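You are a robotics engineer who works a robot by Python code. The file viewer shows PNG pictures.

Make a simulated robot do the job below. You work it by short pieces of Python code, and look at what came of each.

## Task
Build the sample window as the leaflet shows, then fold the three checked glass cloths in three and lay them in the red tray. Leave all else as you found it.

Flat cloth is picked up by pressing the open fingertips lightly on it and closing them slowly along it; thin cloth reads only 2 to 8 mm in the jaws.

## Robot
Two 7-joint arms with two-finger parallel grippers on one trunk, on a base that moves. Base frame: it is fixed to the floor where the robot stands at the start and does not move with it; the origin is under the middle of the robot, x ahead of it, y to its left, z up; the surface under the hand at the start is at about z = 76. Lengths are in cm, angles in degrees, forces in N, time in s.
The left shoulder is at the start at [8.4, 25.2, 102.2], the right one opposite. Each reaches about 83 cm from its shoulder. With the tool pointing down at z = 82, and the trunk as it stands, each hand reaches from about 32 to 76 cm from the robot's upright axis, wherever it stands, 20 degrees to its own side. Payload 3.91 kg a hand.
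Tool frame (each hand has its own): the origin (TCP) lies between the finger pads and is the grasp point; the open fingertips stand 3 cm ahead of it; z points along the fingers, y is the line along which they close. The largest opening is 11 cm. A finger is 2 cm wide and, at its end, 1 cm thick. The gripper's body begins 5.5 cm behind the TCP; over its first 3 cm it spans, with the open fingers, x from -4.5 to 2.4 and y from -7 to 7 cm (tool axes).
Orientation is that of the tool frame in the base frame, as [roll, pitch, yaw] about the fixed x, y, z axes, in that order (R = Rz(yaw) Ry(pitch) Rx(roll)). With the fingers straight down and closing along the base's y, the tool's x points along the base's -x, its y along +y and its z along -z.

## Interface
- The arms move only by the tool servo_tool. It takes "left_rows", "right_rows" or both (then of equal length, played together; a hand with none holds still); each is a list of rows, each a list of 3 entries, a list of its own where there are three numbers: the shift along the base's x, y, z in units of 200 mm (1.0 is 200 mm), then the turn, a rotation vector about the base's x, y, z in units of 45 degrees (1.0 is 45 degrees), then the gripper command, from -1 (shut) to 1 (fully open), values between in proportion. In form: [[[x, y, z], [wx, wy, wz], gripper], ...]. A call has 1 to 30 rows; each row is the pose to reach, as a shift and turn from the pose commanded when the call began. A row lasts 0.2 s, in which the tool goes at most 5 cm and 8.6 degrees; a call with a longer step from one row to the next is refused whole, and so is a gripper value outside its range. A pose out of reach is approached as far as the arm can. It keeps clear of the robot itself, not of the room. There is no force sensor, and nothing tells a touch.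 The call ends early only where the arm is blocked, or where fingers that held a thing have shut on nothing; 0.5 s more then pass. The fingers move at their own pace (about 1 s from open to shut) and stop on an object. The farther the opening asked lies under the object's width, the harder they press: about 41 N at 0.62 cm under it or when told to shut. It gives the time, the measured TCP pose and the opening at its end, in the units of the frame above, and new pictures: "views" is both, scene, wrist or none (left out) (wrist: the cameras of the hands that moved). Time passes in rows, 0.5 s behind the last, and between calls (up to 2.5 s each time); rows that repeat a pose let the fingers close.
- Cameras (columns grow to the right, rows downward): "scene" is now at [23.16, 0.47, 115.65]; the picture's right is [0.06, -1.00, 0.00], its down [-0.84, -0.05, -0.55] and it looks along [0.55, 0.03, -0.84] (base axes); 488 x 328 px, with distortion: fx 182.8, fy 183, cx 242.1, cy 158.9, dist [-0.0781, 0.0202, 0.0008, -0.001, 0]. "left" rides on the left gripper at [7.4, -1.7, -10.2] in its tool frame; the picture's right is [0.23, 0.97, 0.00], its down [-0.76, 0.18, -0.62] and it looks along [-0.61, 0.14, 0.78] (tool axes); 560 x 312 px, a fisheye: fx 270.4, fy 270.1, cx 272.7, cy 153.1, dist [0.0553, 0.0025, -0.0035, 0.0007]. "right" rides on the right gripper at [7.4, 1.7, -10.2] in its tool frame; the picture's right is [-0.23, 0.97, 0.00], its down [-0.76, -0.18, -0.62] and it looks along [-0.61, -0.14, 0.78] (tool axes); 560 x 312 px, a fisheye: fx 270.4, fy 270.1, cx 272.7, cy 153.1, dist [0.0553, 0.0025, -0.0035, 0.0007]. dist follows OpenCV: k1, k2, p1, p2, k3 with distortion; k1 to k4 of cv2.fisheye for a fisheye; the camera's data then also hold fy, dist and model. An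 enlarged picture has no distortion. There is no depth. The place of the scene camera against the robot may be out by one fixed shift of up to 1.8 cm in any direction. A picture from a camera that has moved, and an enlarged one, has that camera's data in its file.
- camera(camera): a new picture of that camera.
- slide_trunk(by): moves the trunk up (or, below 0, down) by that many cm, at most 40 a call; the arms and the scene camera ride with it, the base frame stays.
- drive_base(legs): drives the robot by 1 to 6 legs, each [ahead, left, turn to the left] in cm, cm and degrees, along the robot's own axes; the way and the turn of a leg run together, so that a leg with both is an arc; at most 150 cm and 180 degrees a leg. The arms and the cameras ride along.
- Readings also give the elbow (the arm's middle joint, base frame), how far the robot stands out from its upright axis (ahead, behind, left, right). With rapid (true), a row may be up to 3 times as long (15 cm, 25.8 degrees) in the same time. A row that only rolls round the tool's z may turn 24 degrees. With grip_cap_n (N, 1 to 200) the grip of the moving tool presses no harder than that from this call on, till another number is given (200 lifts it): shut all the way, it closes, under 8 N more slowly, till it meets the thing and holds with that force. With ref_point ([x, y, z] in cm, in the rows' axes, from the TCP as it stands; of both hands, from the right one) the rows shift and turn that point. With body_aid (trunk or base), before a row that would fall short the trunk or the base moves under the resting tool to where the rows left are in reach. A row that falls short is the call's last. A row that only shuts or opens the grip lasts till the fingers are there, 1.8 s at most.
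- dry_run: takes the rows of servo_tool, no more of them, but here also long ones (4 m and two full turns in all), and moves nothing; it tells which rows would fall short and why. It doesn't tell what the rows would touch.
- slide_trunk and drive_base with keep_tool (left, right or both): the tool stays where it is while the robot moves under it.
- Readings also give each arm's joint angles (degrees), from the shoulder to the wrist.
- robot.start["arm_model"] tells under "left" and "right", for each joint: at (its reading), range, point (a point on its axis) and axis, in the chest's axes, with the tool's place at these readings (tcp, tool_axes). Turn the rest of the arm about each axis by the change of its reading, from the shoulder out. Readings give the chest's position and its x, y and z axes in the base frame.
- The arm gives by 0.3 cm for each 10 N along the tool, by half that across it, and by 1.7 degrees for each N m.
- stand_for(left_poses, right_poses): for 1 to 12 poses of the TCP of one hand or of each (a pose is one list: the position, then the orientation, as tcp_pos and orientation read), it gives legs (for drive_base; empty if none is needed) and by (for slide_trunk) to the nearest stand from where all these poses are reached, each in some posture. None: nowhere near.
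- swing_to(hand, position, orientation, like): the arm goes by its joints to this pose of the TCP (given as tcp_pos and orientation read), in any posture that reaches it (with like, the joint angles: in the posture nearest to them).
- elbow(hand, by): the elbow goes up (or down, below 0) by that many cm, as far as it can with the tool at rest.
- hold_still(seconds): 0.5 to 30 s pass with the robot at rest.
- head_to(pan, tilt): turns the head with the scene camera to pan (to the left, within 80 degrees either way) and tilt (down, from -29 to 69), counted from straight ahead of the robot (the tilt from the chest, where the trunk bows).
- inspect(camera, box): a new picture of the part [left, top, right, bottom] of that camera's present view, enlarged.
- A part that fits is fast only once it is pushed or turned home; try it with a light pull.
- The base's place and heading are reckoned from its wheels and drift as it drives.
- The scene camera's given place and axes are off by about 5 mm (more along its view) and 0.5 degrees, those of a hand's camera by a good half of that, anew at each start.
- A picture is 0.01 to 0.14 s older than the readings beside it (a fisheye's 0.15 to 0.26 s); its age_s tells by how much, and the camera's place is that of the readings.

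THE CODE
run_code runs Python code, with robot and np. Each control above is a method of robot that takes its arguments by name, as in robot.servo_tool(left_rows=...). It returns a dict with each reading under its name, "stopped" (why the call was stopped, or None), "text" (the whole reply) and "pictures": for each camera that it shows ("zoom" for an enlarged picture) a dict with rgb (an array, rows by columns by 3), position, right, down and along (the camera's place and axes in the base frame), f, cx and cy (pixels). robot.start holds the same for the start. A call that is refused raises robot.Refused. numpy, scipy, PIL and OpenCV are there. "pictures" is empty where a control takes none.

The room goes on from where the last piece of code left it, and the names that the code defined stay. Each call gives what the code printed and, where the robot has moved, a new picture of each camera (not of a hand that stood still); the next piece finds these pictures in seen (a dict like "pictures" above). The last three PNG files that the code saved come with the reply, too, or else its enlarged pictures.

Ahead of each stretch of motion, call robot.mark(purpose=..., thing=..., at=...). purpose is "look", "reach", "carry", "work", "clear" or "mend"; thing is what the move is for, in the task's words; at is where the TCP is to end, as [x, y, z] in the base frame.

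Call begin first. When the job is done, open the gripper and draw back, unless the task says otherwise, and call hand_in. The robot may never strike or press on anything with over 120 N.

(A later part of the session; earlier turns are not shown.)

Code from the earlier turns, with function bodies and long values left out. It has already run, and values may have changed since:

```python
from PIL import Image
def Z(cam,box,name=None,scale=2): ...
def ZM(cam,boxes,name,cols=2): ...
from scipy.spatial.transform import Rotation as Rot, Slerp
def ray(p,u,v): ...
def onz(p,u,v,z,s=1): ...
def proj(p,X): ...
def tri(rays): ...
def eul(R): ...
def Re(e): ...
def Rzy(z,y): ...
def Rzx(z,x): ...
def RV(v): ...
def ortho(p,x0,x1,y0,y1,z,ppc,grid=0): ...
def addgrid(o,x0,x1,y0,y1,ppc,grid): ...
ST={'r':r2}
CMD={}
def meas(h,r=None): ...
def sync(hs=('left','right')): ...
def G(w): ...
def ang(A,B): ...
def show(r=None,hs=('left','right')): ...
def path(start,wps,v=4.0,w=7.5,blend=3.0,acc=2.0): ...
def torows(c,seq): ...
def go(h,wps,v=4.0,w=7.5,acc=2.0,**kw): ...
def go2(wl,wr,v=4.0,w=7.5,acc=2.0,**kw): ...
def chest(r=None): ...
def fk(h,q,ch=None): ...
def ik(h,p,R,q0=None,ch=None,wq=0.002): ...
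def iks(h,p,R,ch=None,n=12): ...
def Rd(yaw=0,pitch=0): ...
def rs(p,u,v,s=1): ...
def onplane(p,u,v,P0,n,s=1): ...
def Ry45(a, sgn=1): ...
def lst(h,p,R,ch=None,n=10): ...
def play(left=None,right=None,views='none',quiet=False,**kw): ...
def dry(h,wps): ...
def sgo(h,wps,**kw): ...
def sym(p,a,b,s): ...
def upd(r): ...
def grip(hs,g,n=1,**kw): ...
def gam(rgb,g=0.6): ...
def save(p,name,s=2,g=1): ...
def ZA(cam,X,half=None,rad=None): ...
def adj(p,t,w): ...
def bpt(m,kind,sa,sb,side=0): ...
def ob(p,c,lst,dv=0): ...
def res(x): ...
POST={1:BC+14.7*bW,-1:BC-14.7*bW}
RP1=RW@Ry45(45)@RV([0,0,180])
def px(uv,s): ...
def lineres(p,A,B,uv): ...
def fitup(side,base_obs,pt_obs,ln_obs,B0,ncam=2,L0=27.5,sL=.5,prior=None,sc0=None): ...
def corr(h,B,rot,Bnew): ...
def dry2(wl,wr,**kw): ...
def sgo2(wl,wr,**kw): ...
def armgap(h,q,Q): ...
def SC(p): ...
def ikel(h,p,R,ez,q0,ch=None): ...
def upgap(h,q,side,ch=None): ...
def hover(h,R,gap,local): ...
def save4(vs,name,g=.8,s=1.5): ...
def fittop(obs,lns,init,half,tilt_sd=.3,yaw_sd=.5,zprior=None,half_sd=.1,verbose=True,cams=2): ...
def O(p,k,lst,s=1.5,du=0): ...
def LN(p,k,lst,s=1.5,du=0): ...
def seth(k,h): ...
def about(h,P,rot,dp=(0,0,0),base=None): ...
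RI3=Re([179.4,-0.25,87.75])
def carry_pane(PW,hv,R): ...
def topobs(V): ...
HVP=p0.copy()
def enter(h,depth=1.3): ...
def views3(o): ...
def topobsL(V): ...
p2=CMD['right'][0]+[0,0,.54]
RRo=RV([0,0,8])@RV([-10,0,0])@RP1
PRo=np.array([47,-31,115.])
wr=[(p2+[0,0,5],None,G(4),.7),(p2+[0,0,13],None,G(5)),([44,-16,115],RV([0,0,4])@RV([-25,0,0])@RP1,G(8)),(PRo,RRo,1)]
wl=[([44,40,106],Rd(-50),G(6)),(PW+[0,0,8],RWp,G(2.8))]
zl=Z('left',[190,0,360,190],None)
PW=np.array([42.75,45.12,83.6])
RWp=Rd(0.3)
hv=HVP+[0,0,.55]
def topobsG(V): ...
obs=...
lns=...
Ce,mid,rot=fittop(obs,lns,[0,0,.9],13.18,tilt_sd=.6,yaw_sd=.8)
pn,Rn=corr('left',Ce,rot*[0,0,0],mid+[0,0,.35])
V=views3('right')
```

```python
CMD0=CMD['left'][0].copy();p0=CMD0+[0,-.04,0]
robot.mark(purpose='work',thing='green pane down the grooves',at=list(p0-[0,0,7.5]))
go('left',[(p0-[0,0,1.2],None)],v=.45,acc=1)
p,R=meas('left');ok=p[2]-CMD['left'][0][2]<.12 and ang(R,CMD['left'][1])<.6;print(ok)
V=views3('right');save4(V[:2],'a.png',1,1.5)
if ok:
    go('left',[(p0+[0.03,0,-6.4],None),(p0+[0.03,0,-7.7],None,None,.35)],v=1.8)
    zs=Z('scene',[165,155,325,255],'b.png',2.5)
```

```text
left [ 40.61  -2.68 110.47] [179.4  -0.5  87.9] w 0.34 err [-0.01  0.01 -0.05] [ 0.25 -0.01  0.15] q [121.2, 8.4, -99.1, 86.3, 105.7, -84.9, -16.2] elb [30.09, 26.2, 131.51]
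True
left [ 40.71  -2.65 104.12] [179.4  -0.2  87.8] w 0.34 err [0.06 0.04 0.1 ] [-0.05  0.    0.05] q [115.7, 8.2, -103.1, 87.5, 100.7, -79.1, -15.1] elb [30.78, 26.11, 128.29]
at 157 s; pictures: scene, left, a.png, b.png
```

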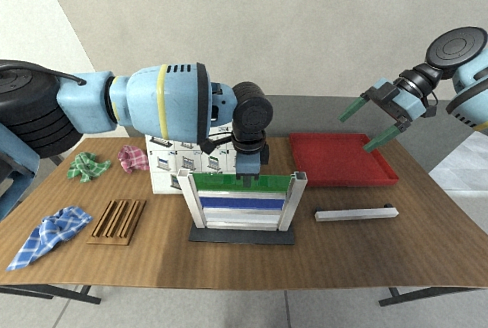

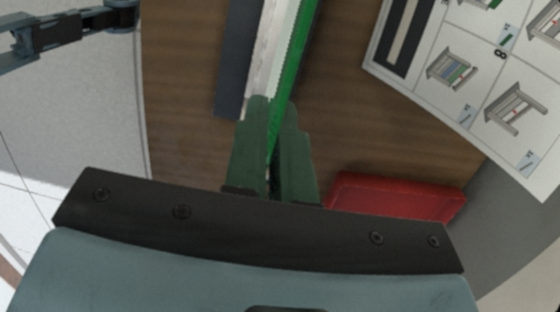

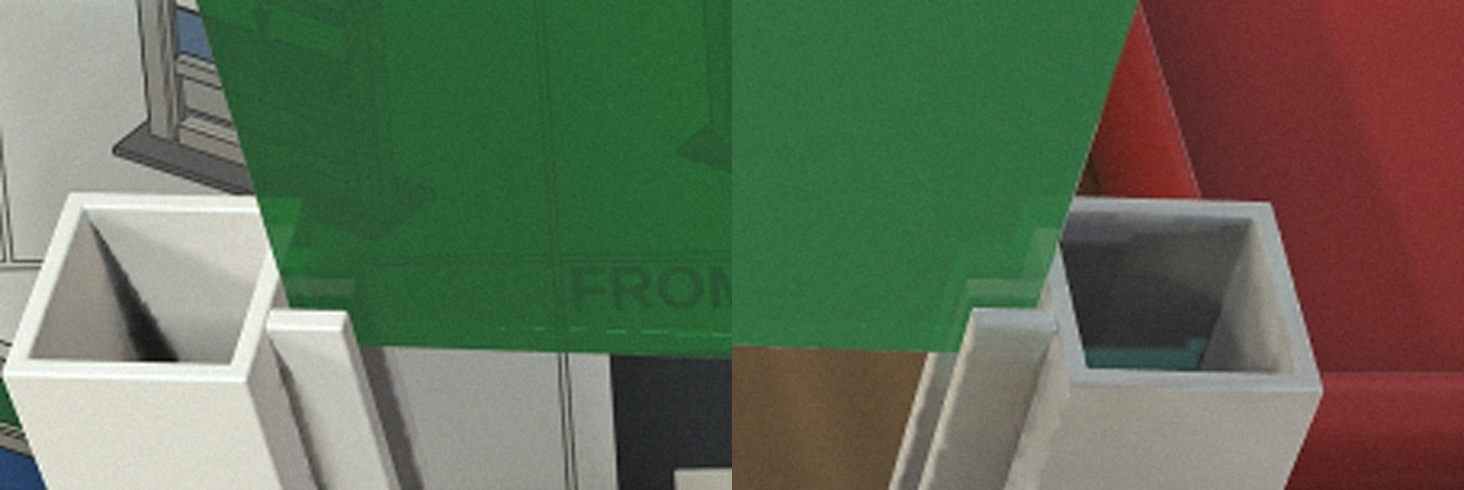

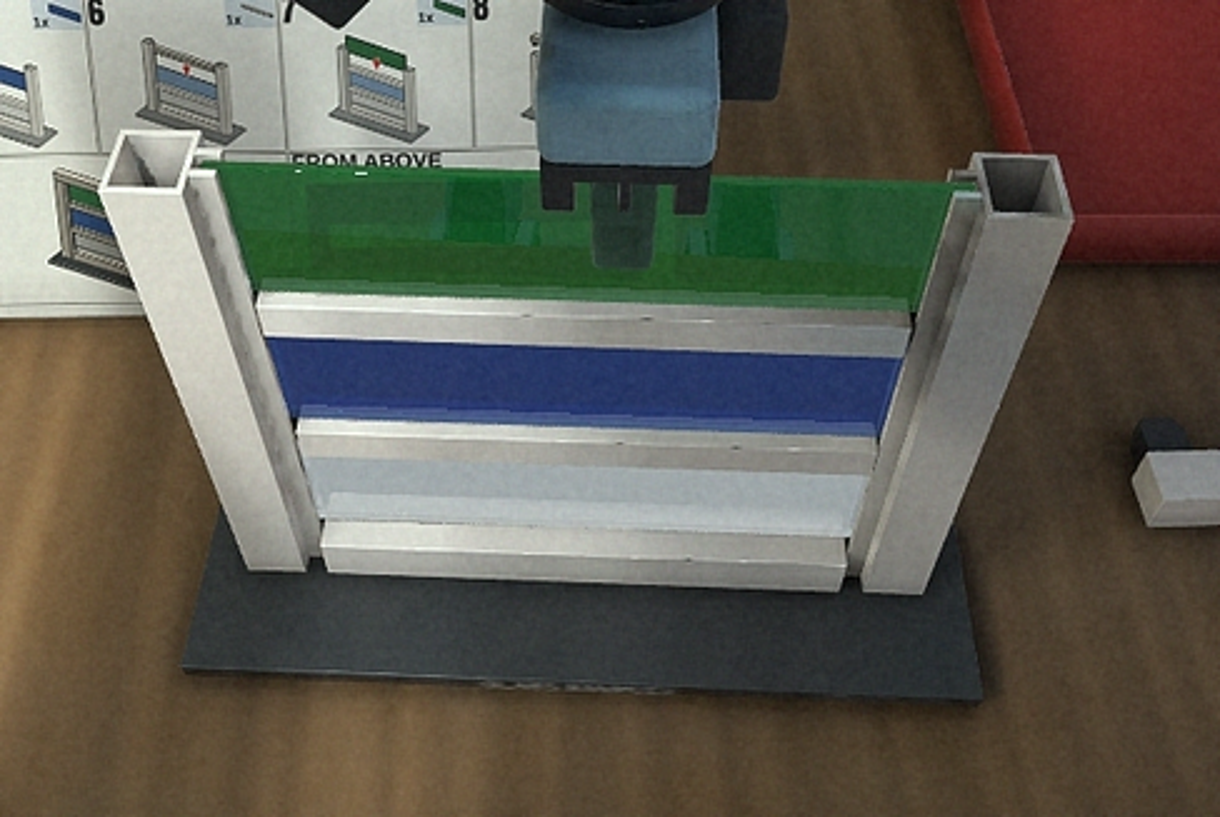

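```python
robot.mark(purpose='clear',thing='green pane',at=[38,0,122])
p2=CMD['left'][0]+[0,0,.1]
play(left=[(p2,CMD['left'][1],G(3.5))],quiet=True)
RT=Rd(91.95);PT=np.array([43.87,-53.75,79.3])
for psi in (0,-20,-40):
    Rz_=RV([0,0,psi]);HC=np.array([39,-6,113.]);ax=Rz_[:,0]
    Rr=Rz_@RV([90,0,0])@Rd(0);pr=HC-8*ax-1.9*Rz_[:,1]
    q,e=ik('right',pr,Rr,[70,40,-40,110,90,-60,0]);print(psi,'R',round(e,2),q.round(),fk('right',q)[2][[3,5]].round().tolist())
    Rl=Rd(psi);pl=HC+1.5*ax+[0,0,1.2]
    q,e=ik('left',pl,Rl,wq=.005);print('    L',round(e,2),q.round(),fk('left',q)[2][[3,5]].round().tolist())
    q,e=ik('left',pl+[0,0,7],Rl,q,wq=.005);print('    L up',round(e,2),q.round())
    Rl=Rd(psi-180)
    q,e=ik('left',pl,Rl,wq=.005);print('    L rev',round(e,2),q.round())
```

```text
0 R 0.0 [ 44.  46. -36. 126. 122. -41.  35.] [[12.0, -49.0, 103.0], [31.0, -27.0, 113.0]]
    L 0.01 [ 131.    1. -107.   79.  120.  -80.   71.] [[28.0, 22.0, 137.0], [41.0, -6.0, 133.0]]
    L up 0.0 [ 136.    0. -103.   73.  124.  -88.   68.]
    L rev 0.01 [ 119.    3.  -91.   79.  104.  -93. -104.]
-20 R 0.0 [ 27.  24. -21. 139.  70. -49.  68.] [[7.0, -39.0, 93.0], [24.0, -23.0, 113.0]]
    L 0.01 [ 129.    1. -104.   78.  116.  -83.   52.] [[29.0, 22.0, 136.0], [40.0, -7.0, 133.0]]
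    L up 0.0 [ 134.    0. -100.   72.  121.  -90.   50.]
    L rev 0.01 [ 119.    2.  -90.   78.  103.  -93. -124.]
-40 R 0.16 [ 13.  -8. -20. 144.  34. -64.  64.] [[-1.0, -21.0, 90.0], [20.0, -17.0, 113.0]]
    L 0.0 [ 127.    1. -101.   78.  114.  -85.   34.] [[29.0, 22.0, 135.0], [40.0, -7.0, 133.0]]
    L up 0.0 [132.  -0. -97.  72. 118. -92.  31.]
    L rev 0.02 [ 118.    2.  -89.   78.  103.  -94. -143.]
at 158 s; pictures: scene, left
```

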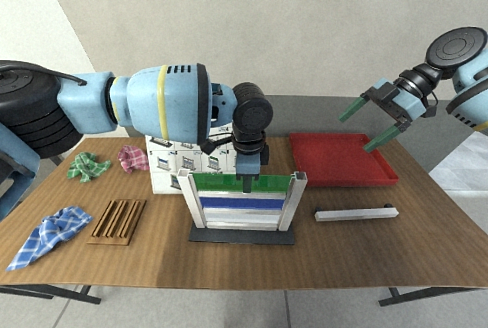

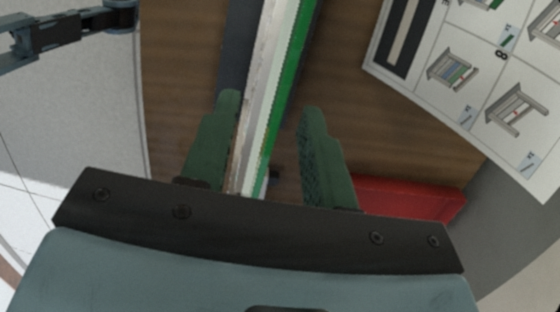

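```python
HC=np.array([39,-6,113.]);RH_r=RV([90,0,0])@Rd(0);RH_l=Rd(-180)
wl=[(p2+[0,0,5],None,G(4),.7),([40.5,-3,121],RH_l,G(6))]
wr=[([45,-48,102],RT,G(7)),(PT+[0,0,7],RT,G(5.5))]
robot.mark(purpose='reach',thing='top rail',at=list(PT))
sgo2(wl,wr)
zr=Z('right',[170,0,380,200],None)
Image.fromarray(ortho(zr,37,50,-62,-36,78.8,46,1)).save('a.png')
zs=Z('scene',[305,195,365,235],'b.png',2)
```

```text
left [ 40.5   -3.   120.96] [179.8   0.1  -0.1] w 5.85 err [ 0.    0.   -0.04] [-0.2  0.1 -0.1] q [123.7, 6.8, -85.5, 78.4, 107.3, -99.8, -106.2] elb [29.4, 25.18, 133.79]
right [ 43.84 -53.71  86.32] [-179.8    0.2  -88. ] w 5.55 err [-0.03  0.04  0.02] [ 0.21 -0.19  0.05] q [77.7, 61.8, -79.7, 68.3, 83.3, -72.4, -85.6] elb [14.41, -54.1, 114.92]
at 162 s; pictures: scene, right, left, a.png, b.png
```

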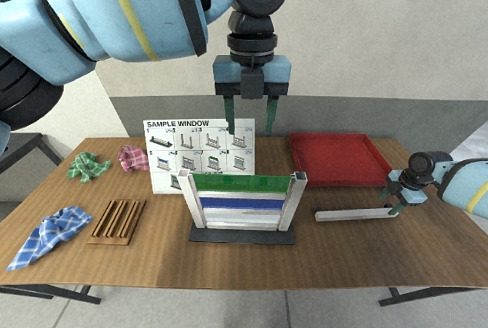

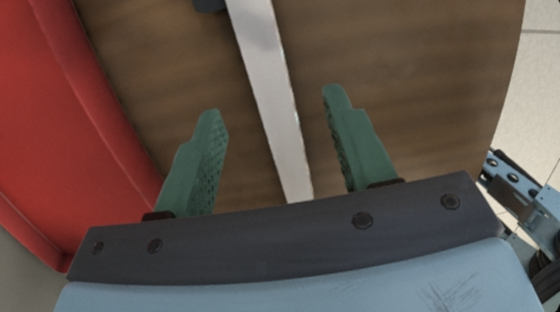

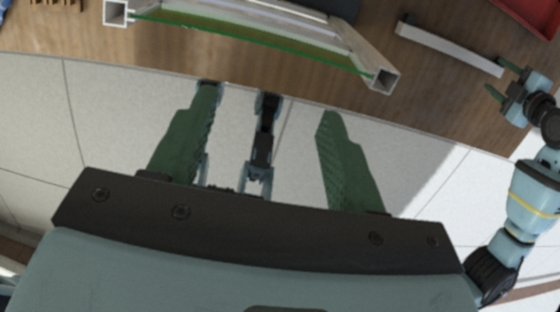

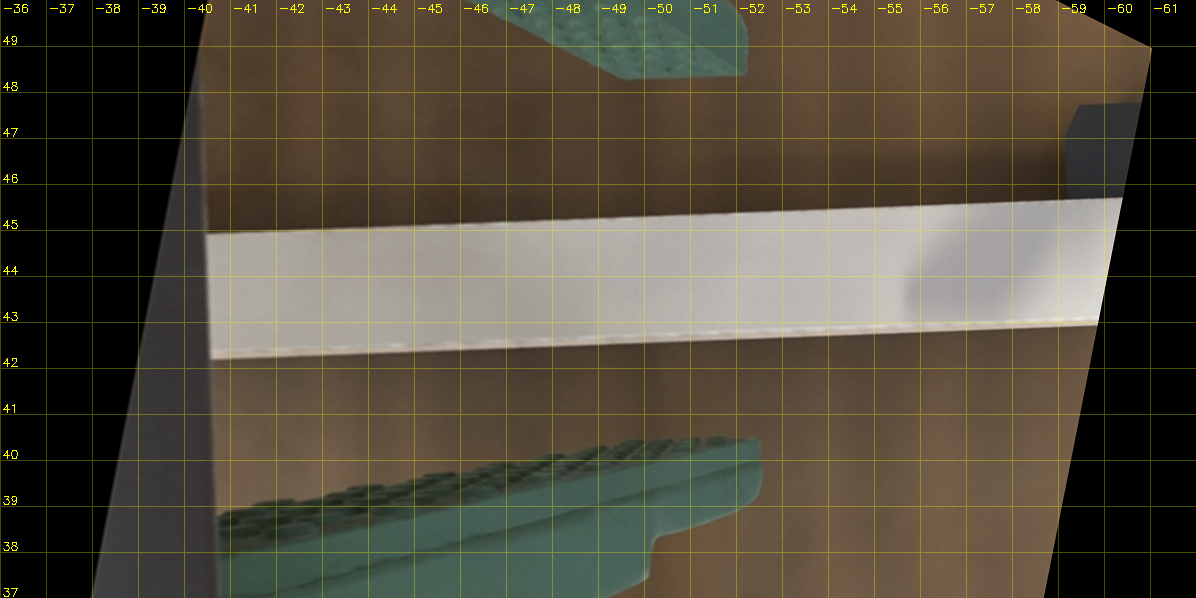

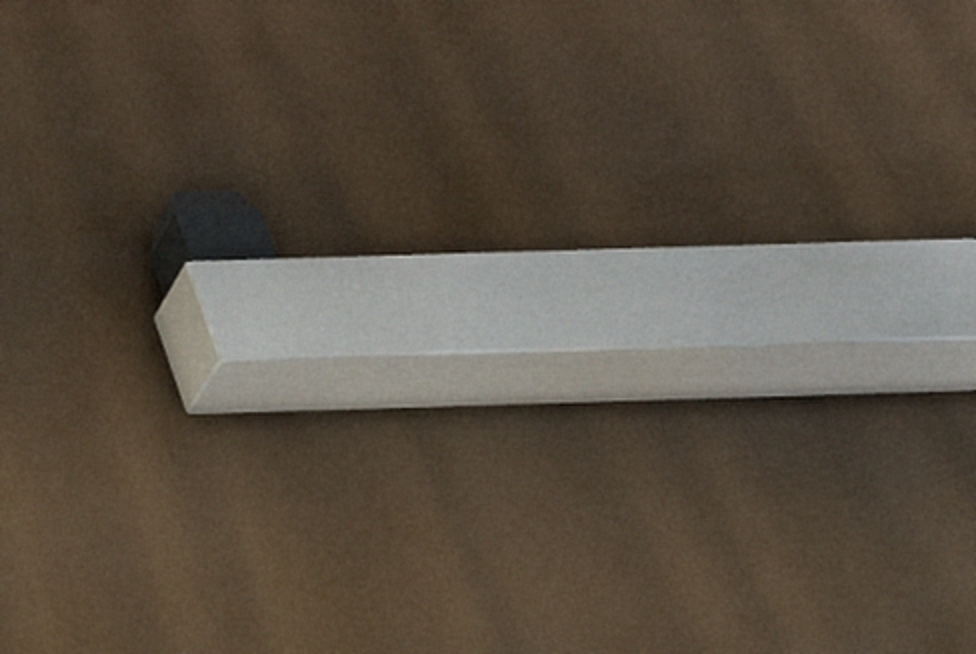

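```python
RT=Rd(92.3);PT=np.array([44.15,-53.5,79.3])
sgo('right',[(PT,RT,G(4.2))],v=2,quiet=True)
grip(['right'],-1)
pg,Rg=meas('right')
railc=np.array([-8.0,0,1.9])   # rail centre in the right tool frame
print(Rg@railc+pg)
prh=HC-RH_r@railc;print(prh)
mid1=Rot.from_matrix(RT);sl=Slerp([0,1],Rot.from_matrix([RT,RH_r]))
wr=[(PT+[0,0,4],None,None,.5),(PT+[-1,0,13],None),([36,-42,108],sl(.55).as_matrix()),([32,-26,113],sl(.92).as_matrix()),(prh+[0,-5,0],RH_r),(prh,RH_r,None,.6)]
for p,R,g in path(CMD['right'],wr)[::2]: print(p.round(),(p+R@(railc+[16,0,0])).round(),(p+R@(railc-[16,0,0])).round())
print(dry('right',wr))
```

```text
right [ 44.12 -53.47  79.29] [-180.     0.1  -87.5] w 2.55 err [-0.03  0.03 -0.01] [0.1 0.  0.2] q [71.6, 54.8, -79.4, 57.4, 83.0, -65.5, -90.2] elb [16.2, -51.61, 111.3]
[ 43.77 -45.47  77.4 ]
[ 31.   -7.9 113. ]
[ 44. -54.  80.] [ 44. -61.  78.] [ 43. -30.  78.]
[ 44. -54.  84.] [ 44. -61.  82.] [ 43. -30.  82.]
[ 43. -53.  91.] [ 44. -61.  89.] [ 42. -29.  89.]
[ 42. -51.  95.] [ 41. -59.  92.] [ 44. -27.  96.]
[ 40. -49.  99.] [ 38. -56.  95.] [ 46. -26. 102.]
[ 39. -46. 102.] [ 35. -52.  98.] [ 49. -25. 108.]
[ 37. -44. 106.] [ 32. -48. 101.] [ 51. -25. 112.]
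[ 36. -40. 108.] [ 29. -43. 105.] [ 53. -25. 115.]
[ 34. -35. 110.] [ 27. -37. 107.] [ 55. -24. 116.]
[ 33. -30. 112.] [ 25. -30. 110.] [ 56. -23. 116.]
[ 32. -24. 113.] [ 24. -23. 112.] [ 56. -20. 115.]
[ 31. -16. 113.] [ 23. -15. 113.] [ 55. -14. 114.]
[ 31. -10. 113.] [ 23.  -8. 113.] [ 55.  -8. 113.]
[ 31.  -8. 113.] [ 23.  -6. 113.] [ 55.  -6. 113.]
True
at 164 s; pictures: scene, right
```

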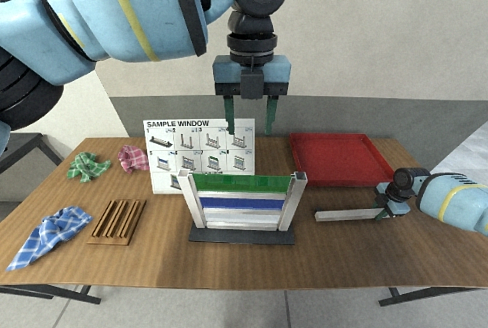

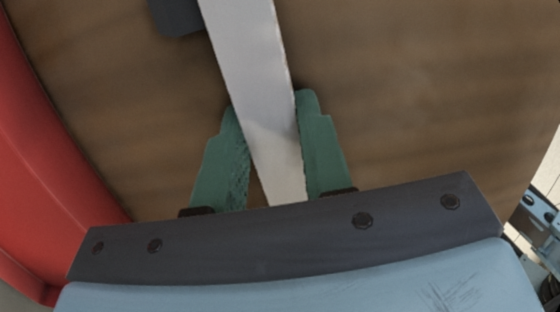

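```python
robot.mark(purpose='carry',thing='top rail to the left hand, pegs down',at=list(prh))
go('right',wr)
zl=Z('left',[200,0,430,200],None)
Image.fromarray(ortho(zl,22,48,-16,2,114.3,40,1)).save('a.png')
zs=Z('scene',[210,90,330,220],'b.png',2.5)
```

```text
right [ 31.    -7.83 113.03] [ 90.   -0.2 180. ] w 2.55 err [0.   0.07 0.03] [ 0.   0.2 -0. ] q [55.7, 53.8, -51.0, 125.9, 136.1, -32.3, 23.3] elb [13.3, -51.63, 107.7]
at 170 s; pictures: scene, right, a.png, b.png
```

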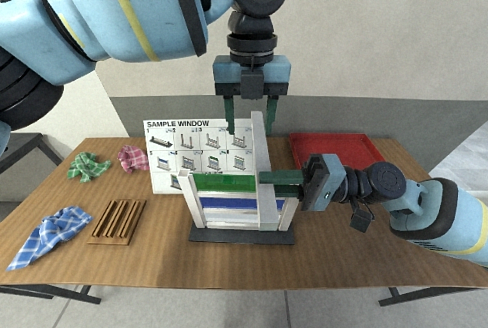

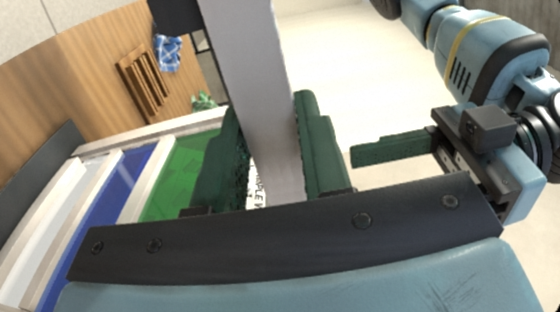

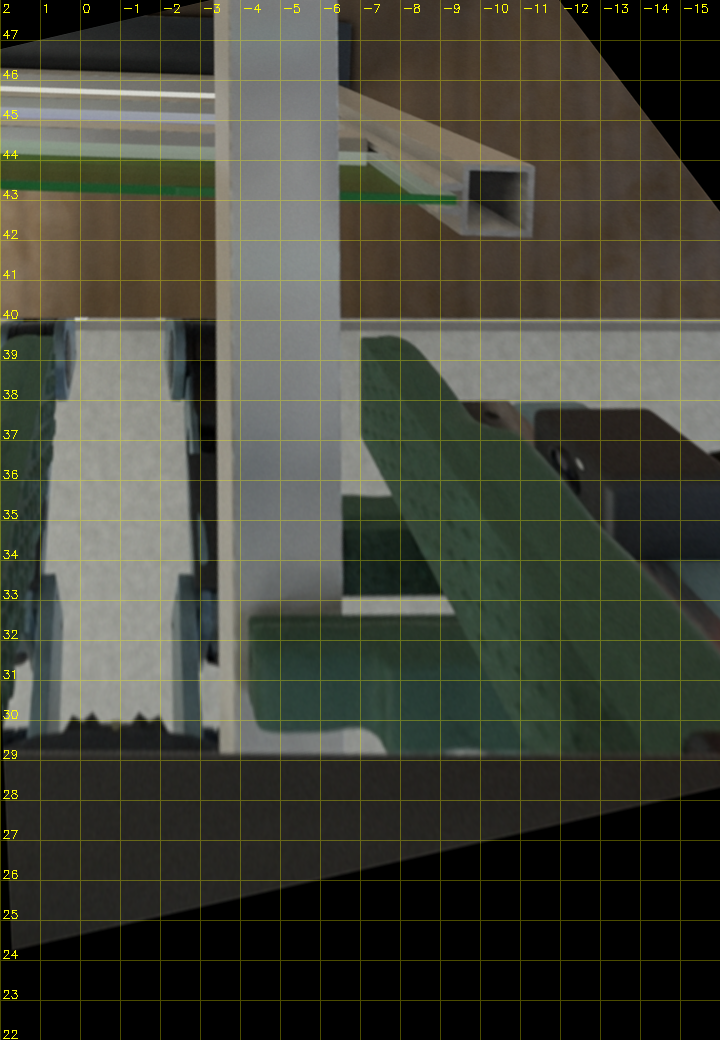

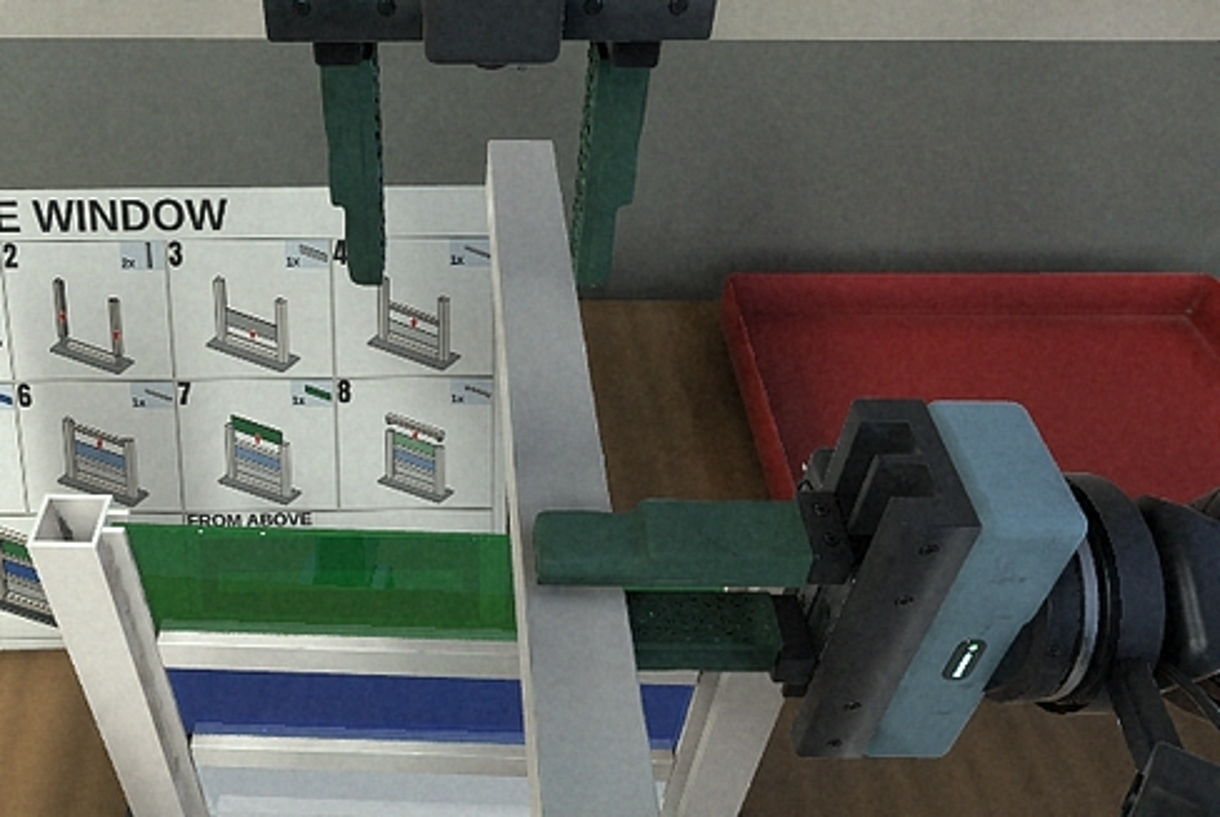

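```python
PLh=np.array([40.3,-5.15,113.9]);RLh=Rd(-179.7)
robot.mark(purpose='reach',thing='top rail from the right hand',at=list(PLh))
sgo('left',[(PLh+[0,0,4],RLh,G(5)),(PLh,RLh,G(4.4),.8)],v=2)
zs=Z('scene',[220,110,320,220],'b.png',2.5)
```

```text
left [ 40.31  -5.16 113.81] [180.    0.1   0.5] w 4.37 err [ 0.01 -0.01 -0.09] [-0.   0.1  0.2] q [117.7, 4.6, -89.7, 80.8, 102.7, -93.4, -102.9] elb [30.38, 24.0, 130.4]
at 171 s; pictures: scene, left, b.png
```

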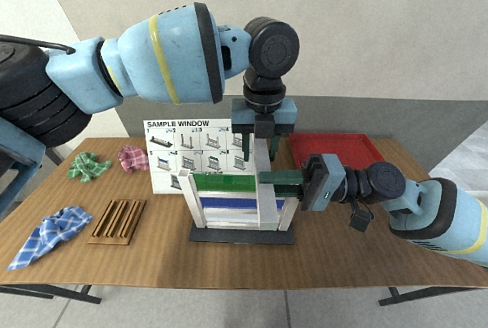

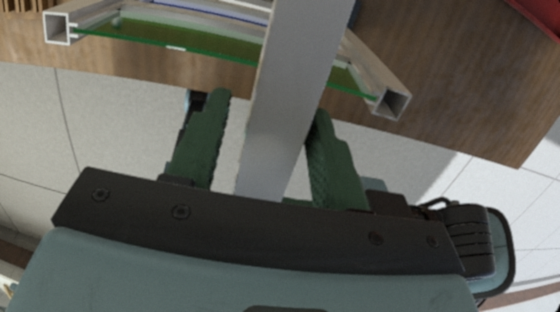

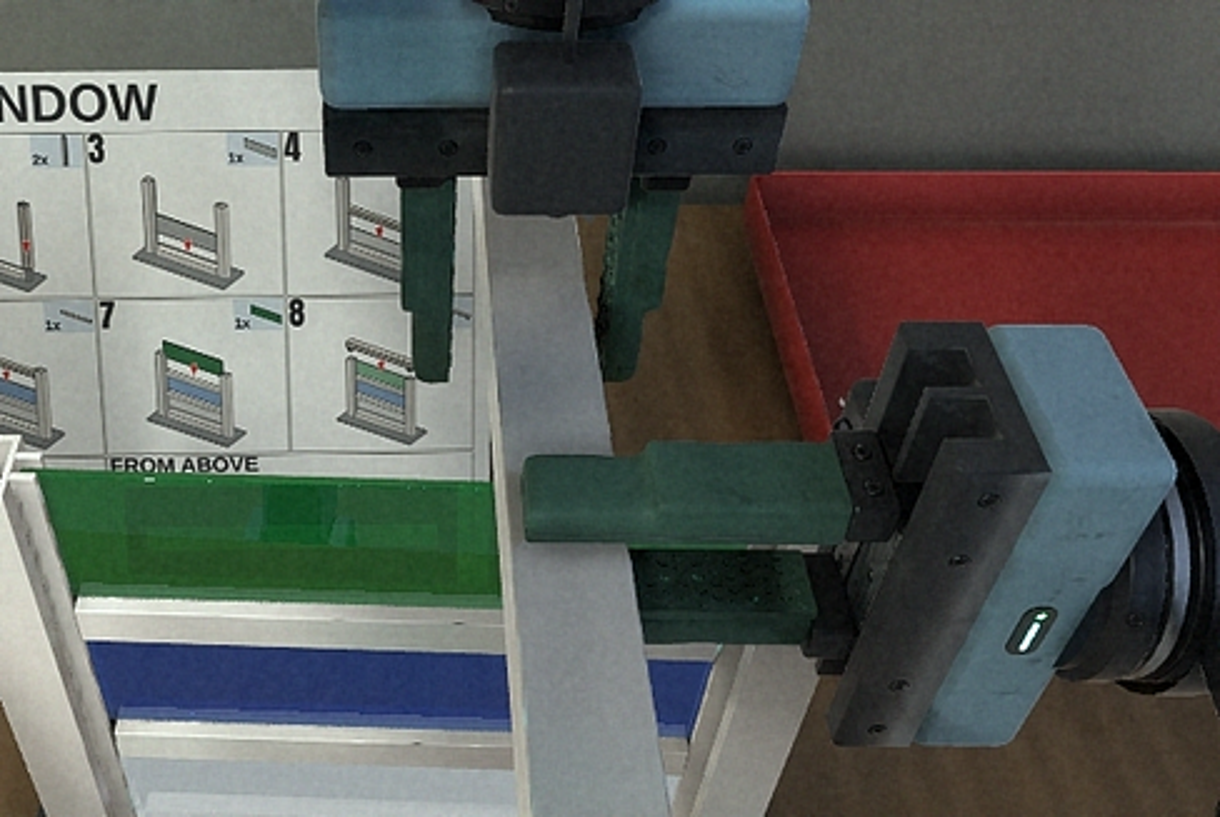

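```python
grip(['left'],-1)
assert 2.4<ST['r']['left_width']<3
robot.mark(purpose='clear',thing='top rail, right hand',at=[31,-34,108])
grip(['right'],G(6),quiet=True)
hv=np.array([40.55,-0.9,104.8+2.2+0.9+2.6]);RI5=Re([179.5,-0.2,87.8])
wr=[([31,-16,113],None,G(8),.8),([31,-34,108],None,1)]
wl=[(PLh+[0,0,.4],None,None,.03),(hv+[0,0,2.2],RI5),(hv,RI5,None,.5)]
robot.mark(purpose='carry',thing='top rail over the uprights',at=list(hv))
sgo2(wl,wr)
XL2=POST[1]+[0,0,29.5];XR2=POST[-1]+[0,0,29.5]
def viewsT(): return ZA('scene',XL2,half=15),ZA('scene',XR2,half=15),ZA('right',XR2,half=36),ZA('right',XL2,half=22)
V=viewsT();save4(V[:2],'a.png',.8,1.5);save4(V[2:],'b.png',.8,1.5)
```

```text
left [ 40.29  -5.23 113.81] [180.    0.1   0.5] w 2.77 err [-0.01 -0.08 -0.09] [-0.   0.1  0.2] q [117.7, 4.5, -89.7, 80.8, 102.7, -93.3, -102.9] elb [30.4, 23.9, 130.4]
left [ 40.55  -0.88 110.38] [179.7  -0.3  87.7] w 2.77 err [ 0.    0.02 -0.12] [ 0.11  0.2  -0.1 ] q [120.1, 11.6, -98.2, 88.9, 104.6, -85.5, -16.6] elb [29.98, 28.0, 131.09]
right [ 31.02 -34.   107.98] [ 90.1   0.  179.8] w 10.98 err [ 0.02  0.   -0.02] [-0.1  0.  -0.2] q [13.0, 57.1, 5.1, 101.7, 146.9, -82.8, 8.8] elb [0.21, -54.2, 104.92]
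at 177 s; pictures: scene, right, left, a.png, b.png
```

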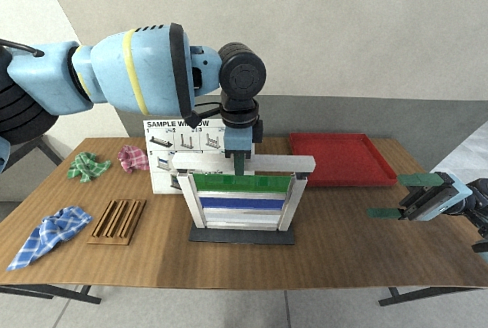

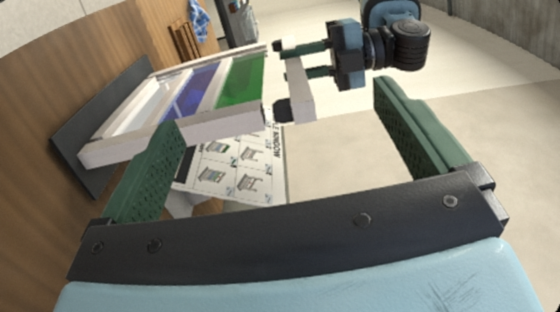

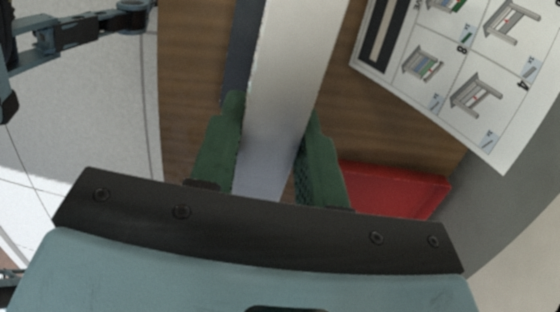

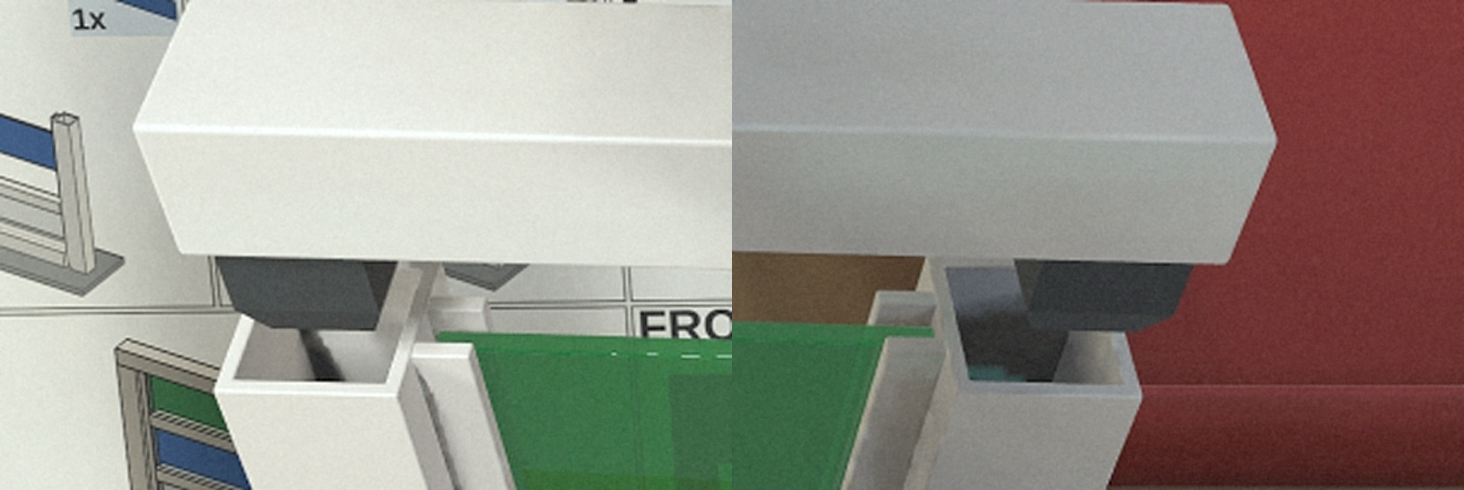

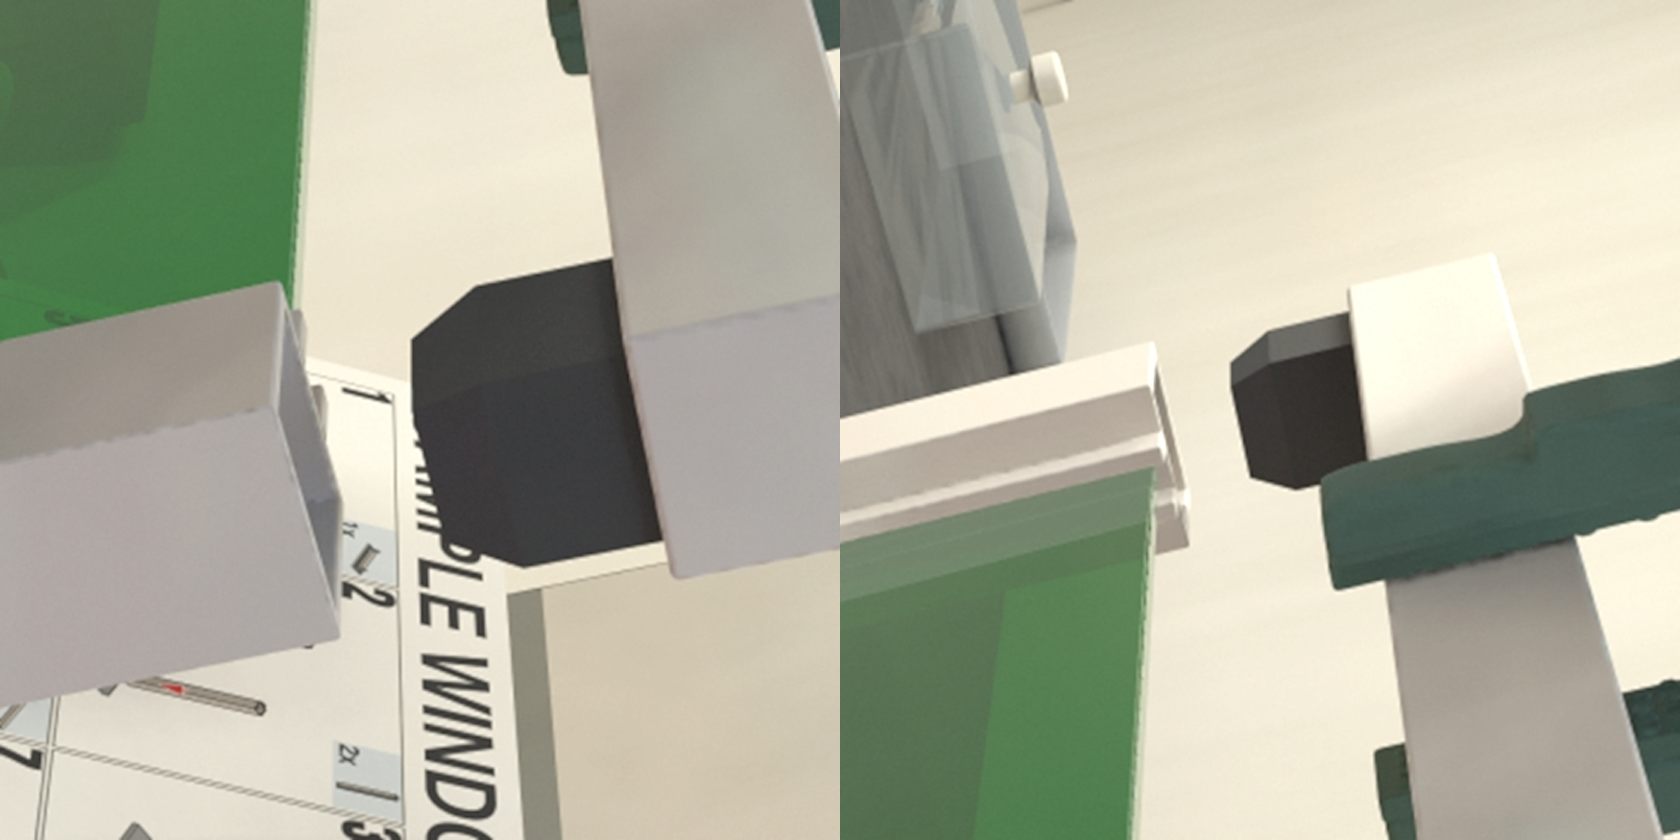

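```python
obs=O(V[0],0,[(('U',1,-1.4,1.4),(216,390)),(('U',1,-1.4,-1.4),(397,397)),(('U',1,-.6,-2.37),(471,356)),(('U',1,-.35,-2.37),(473,344)),(('P',1,-1.4,0,2.6),(134,127)),(('P',1,-1.4,0,0),(182,253))])
obs+=O(V[1],0,[(('U',-1,-1.4,1.4),(1142,398)),(('U',-1,-1.4,-1.4),(960,394)),(('U',-1,-.35,-2.37),(886,338)),(('P',-1,-1.4,0,2.6),(1277,140)),(('P',-1,-1.4,0,0),(1227,264)),(('P',-1,1.4,0,2.6),(1228,4))],du=732)
obs+=O(V[2],1,[(('U',-1,-1.4,-1.4),(281,281)),(('U',-1,-1.4,1.4),(272,407)),(('U',-1,1.4,1.4),(340,637)),(('P',-1,-1.4,0,0),(632,340)),(('P',-1,1.4,0,0),(676,579))])
obs+=O(V[3],1,[(('U',1,-1.4,1.4),(1155,342)),(('U',1,-1.4,-1.4),(1150,384)),(('U',1,1.4,-1.4),(1190,546)),(('P',1,-1.4,0,0),(1348,289)),(('P',1,-1.4,0,2.6),(1493,254))],du=840)
Ce,mid,rot=fittop(obs,[],[0,0,3.3],16.15,tilt_sd=1,yaw_sd=1,half_sd=.3)
```

```text
tops [0.08 0.22 0.53] [ 0.12 -0.24  0.11] span 29.86 | part off [-0.23 -0.4   3.54] rot [ 0.01 -0.04  0.21] half 16.24
ends off: left [-0.21  2.3   3.54] right [-0.27 -3.11  3.53]
res [ 0.3  0.8 -0.5 -1.  -0.4  0.8  0.7  0.6 -0.3 -0.2  0.6 -0.9 -1.2  2.2
 -0.8  1.3 -0.2  2.4  0.7 -0.7 -0.2 -2.2  1.1 -2.7  1.4  0.1  1.8 -0.9
 -0.2  3.2 -3.  -3.  -0.3  1.2  0.2  0.2  1.9  0.3 -0.5  0.1 -0.8 -0.7
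 -0.4 -0.3] cams [ 0.2  -0.91  0.61  0.    0.09  0.18 -0.13 -0.19 -0.68  0.71 -0.76 -0.16]
at 177 s; pictures: none, as the robot has not moved
```

```python
pn,Rn=corr('left',Ce,rot*[0,0,1],mid+[0,0,2.6])
robot.mark(purpose='work',thing='top rail into the uprights',at=list(pn-[0,0,2.6]))
go('left',[(pn,Rn,None,.6),(pn-[0,0,1.6],None,None,.6)],v=1.0,acc=1)
V=viewsT();save4(V[:2],'a.png',.8,1.5);save4(V[2:],'b.png',.8,1.2)
```

```text
left [ 40.79  -0.49 107.87] [179.7  -0.3  87.6] w 2.77 err [ 0.    0.01 -0.09] [0.11 0.2  0.01] q [118.9, 12.0, -100.6, 89.7, 103.3, -82.9, -16.7] elb [30.29, 28.3, 130.12]
at 179 s; pictures: scene, left, a.png, b.png
```

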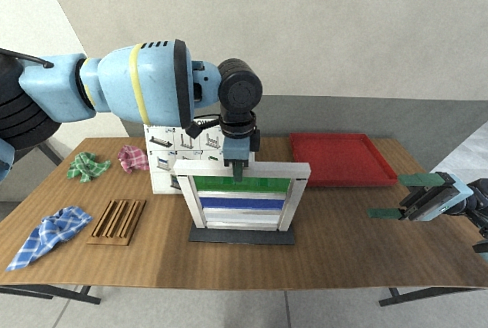

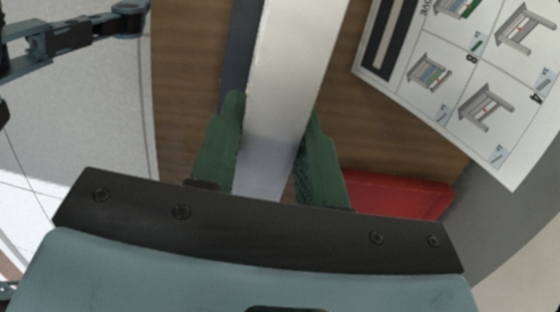

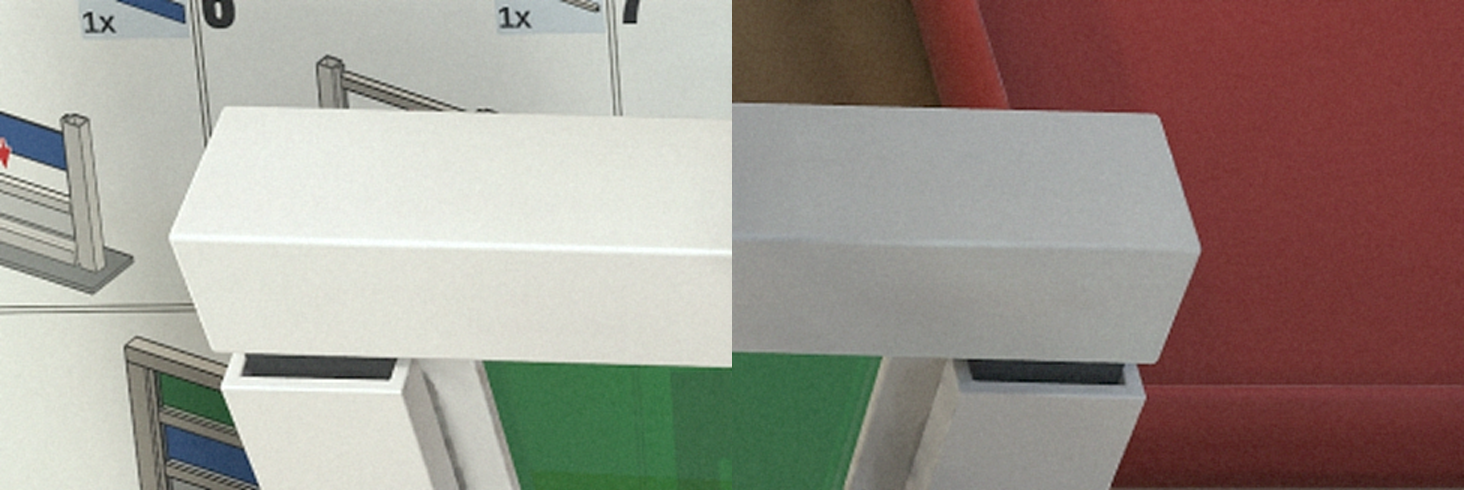

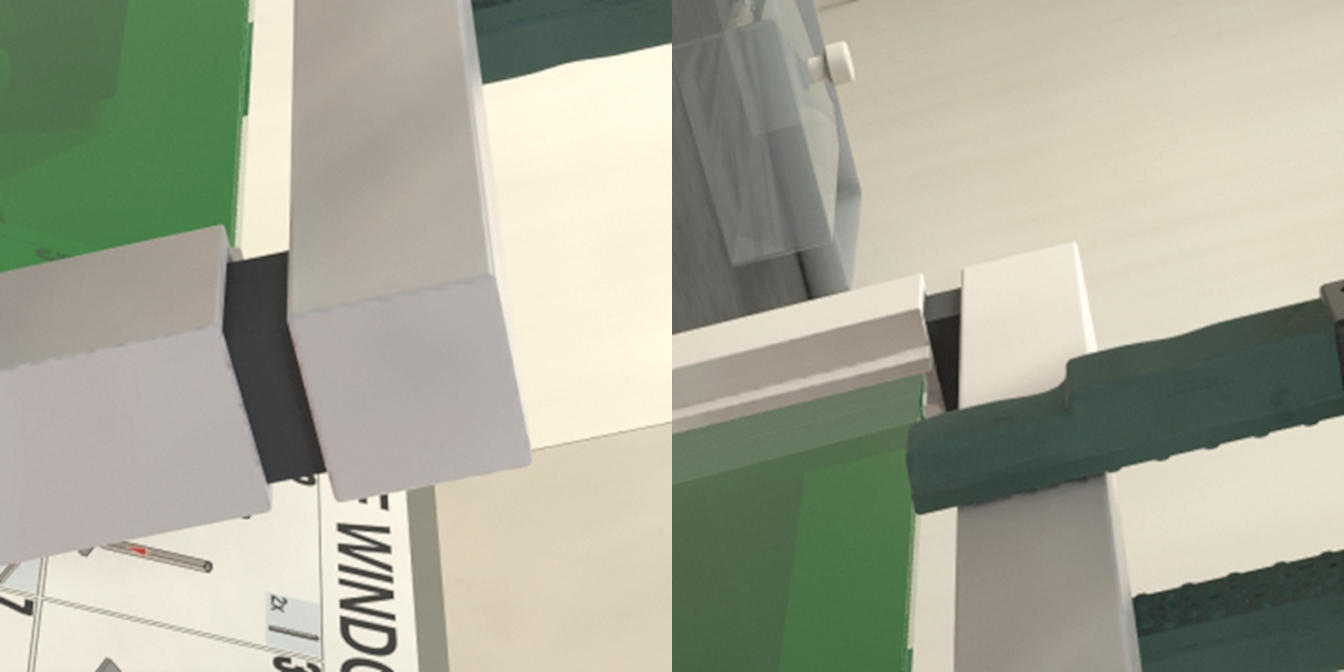

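```python
p0=CMD['left'][0].copy()
robot.mark(purpose='work',thing='press top rail home',at=list(p0-[0,0,.9]))
go('left',[(p0-[0,0,2.2],None)],v=.6)
V=viewsT();save4(V[:2],'a.png',.8,1.5);save4(V[2:],'b.png',.8,1.2)
```

```text
left [ 40.79  -0.49 107.23] [179.3  -0.3  87.7] w 2.77 err [0.   0.01 1.47] [ 0.09 -0.2   0.11] q [117.9, 11.9, -100.7, 89.5, 102.1, -82.4, -16.6] elb [30.38, 28.2, 129.61]
at 180 s; pictures: scene, left, a.png, b.png
```

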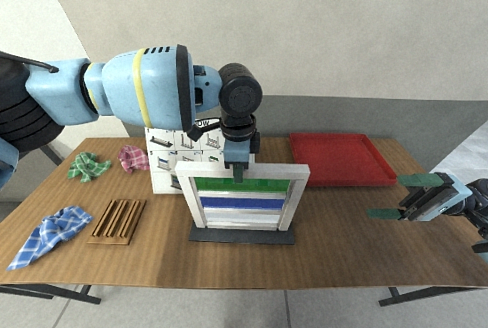

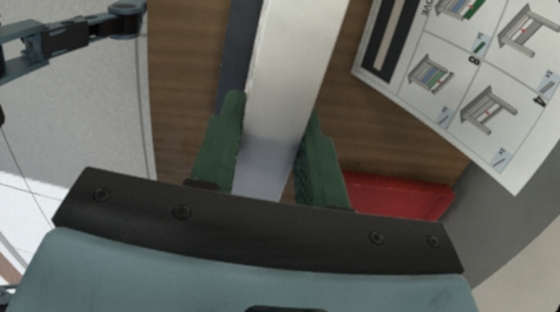

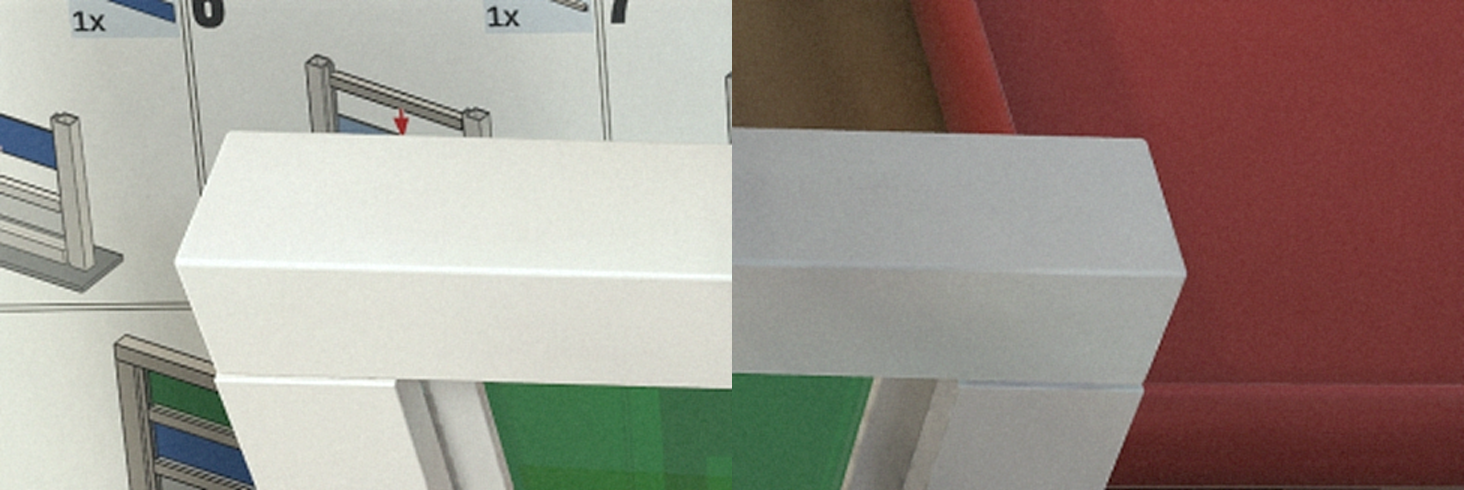

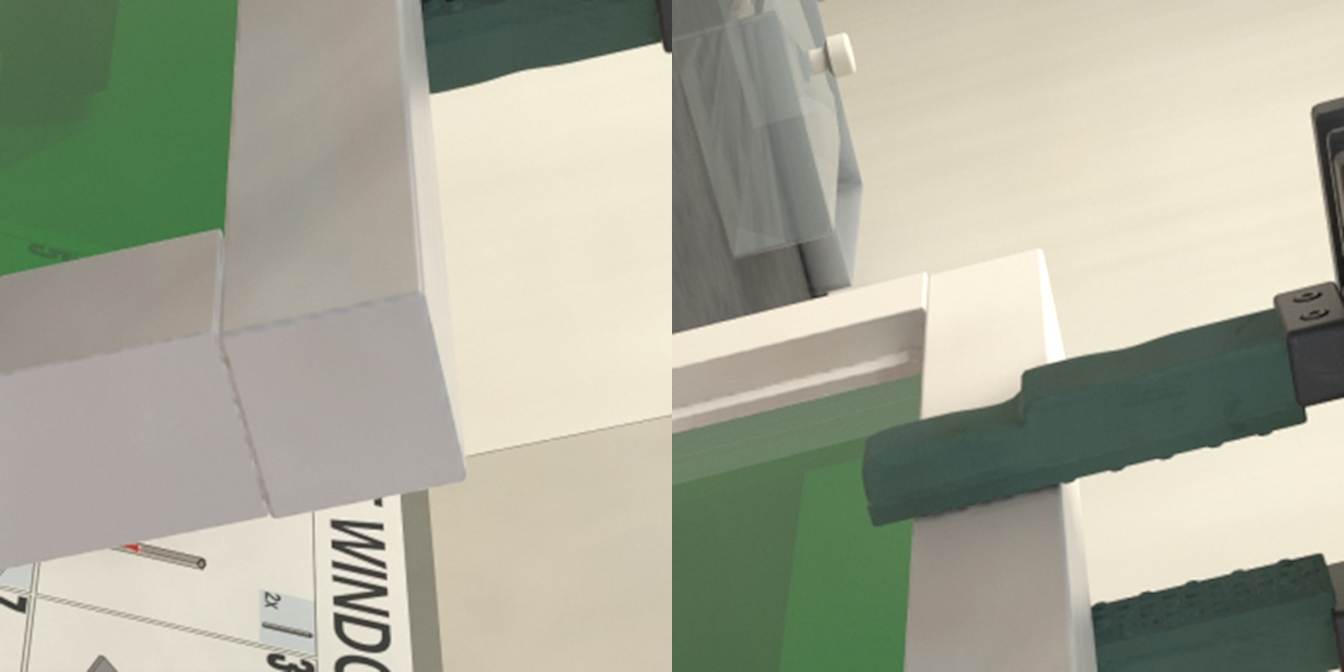

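```python
pS=p0.copy();pS[2]=107.23
robot.mark(purpose='work',thing='light pull on the top rail',at=list(pS+[0,0,.4]))
go('left',[(pS+[0,0,.4],None)],v=.8)
V=viewsT();save4(V[2:],'b.png',.8,1.2)
f=ZA('right',POST[-1]+[0,0,1],half=30);save(f,'a.png',1.2,.7)
```

```text
left [ 40.83  -0.49 107.63] [179.6  -0.3  87.6] w 2.77 err [ 0.04  0.01 -0.  ] [0.1  0.1  0.01] q [118.2, 12.0, -100.1, 89.7, 102.5, -83.1, -16.5] elb [30.4, 28.29, 129.69]
at 182 s; pictures: scene, left, b.png, a.png
```

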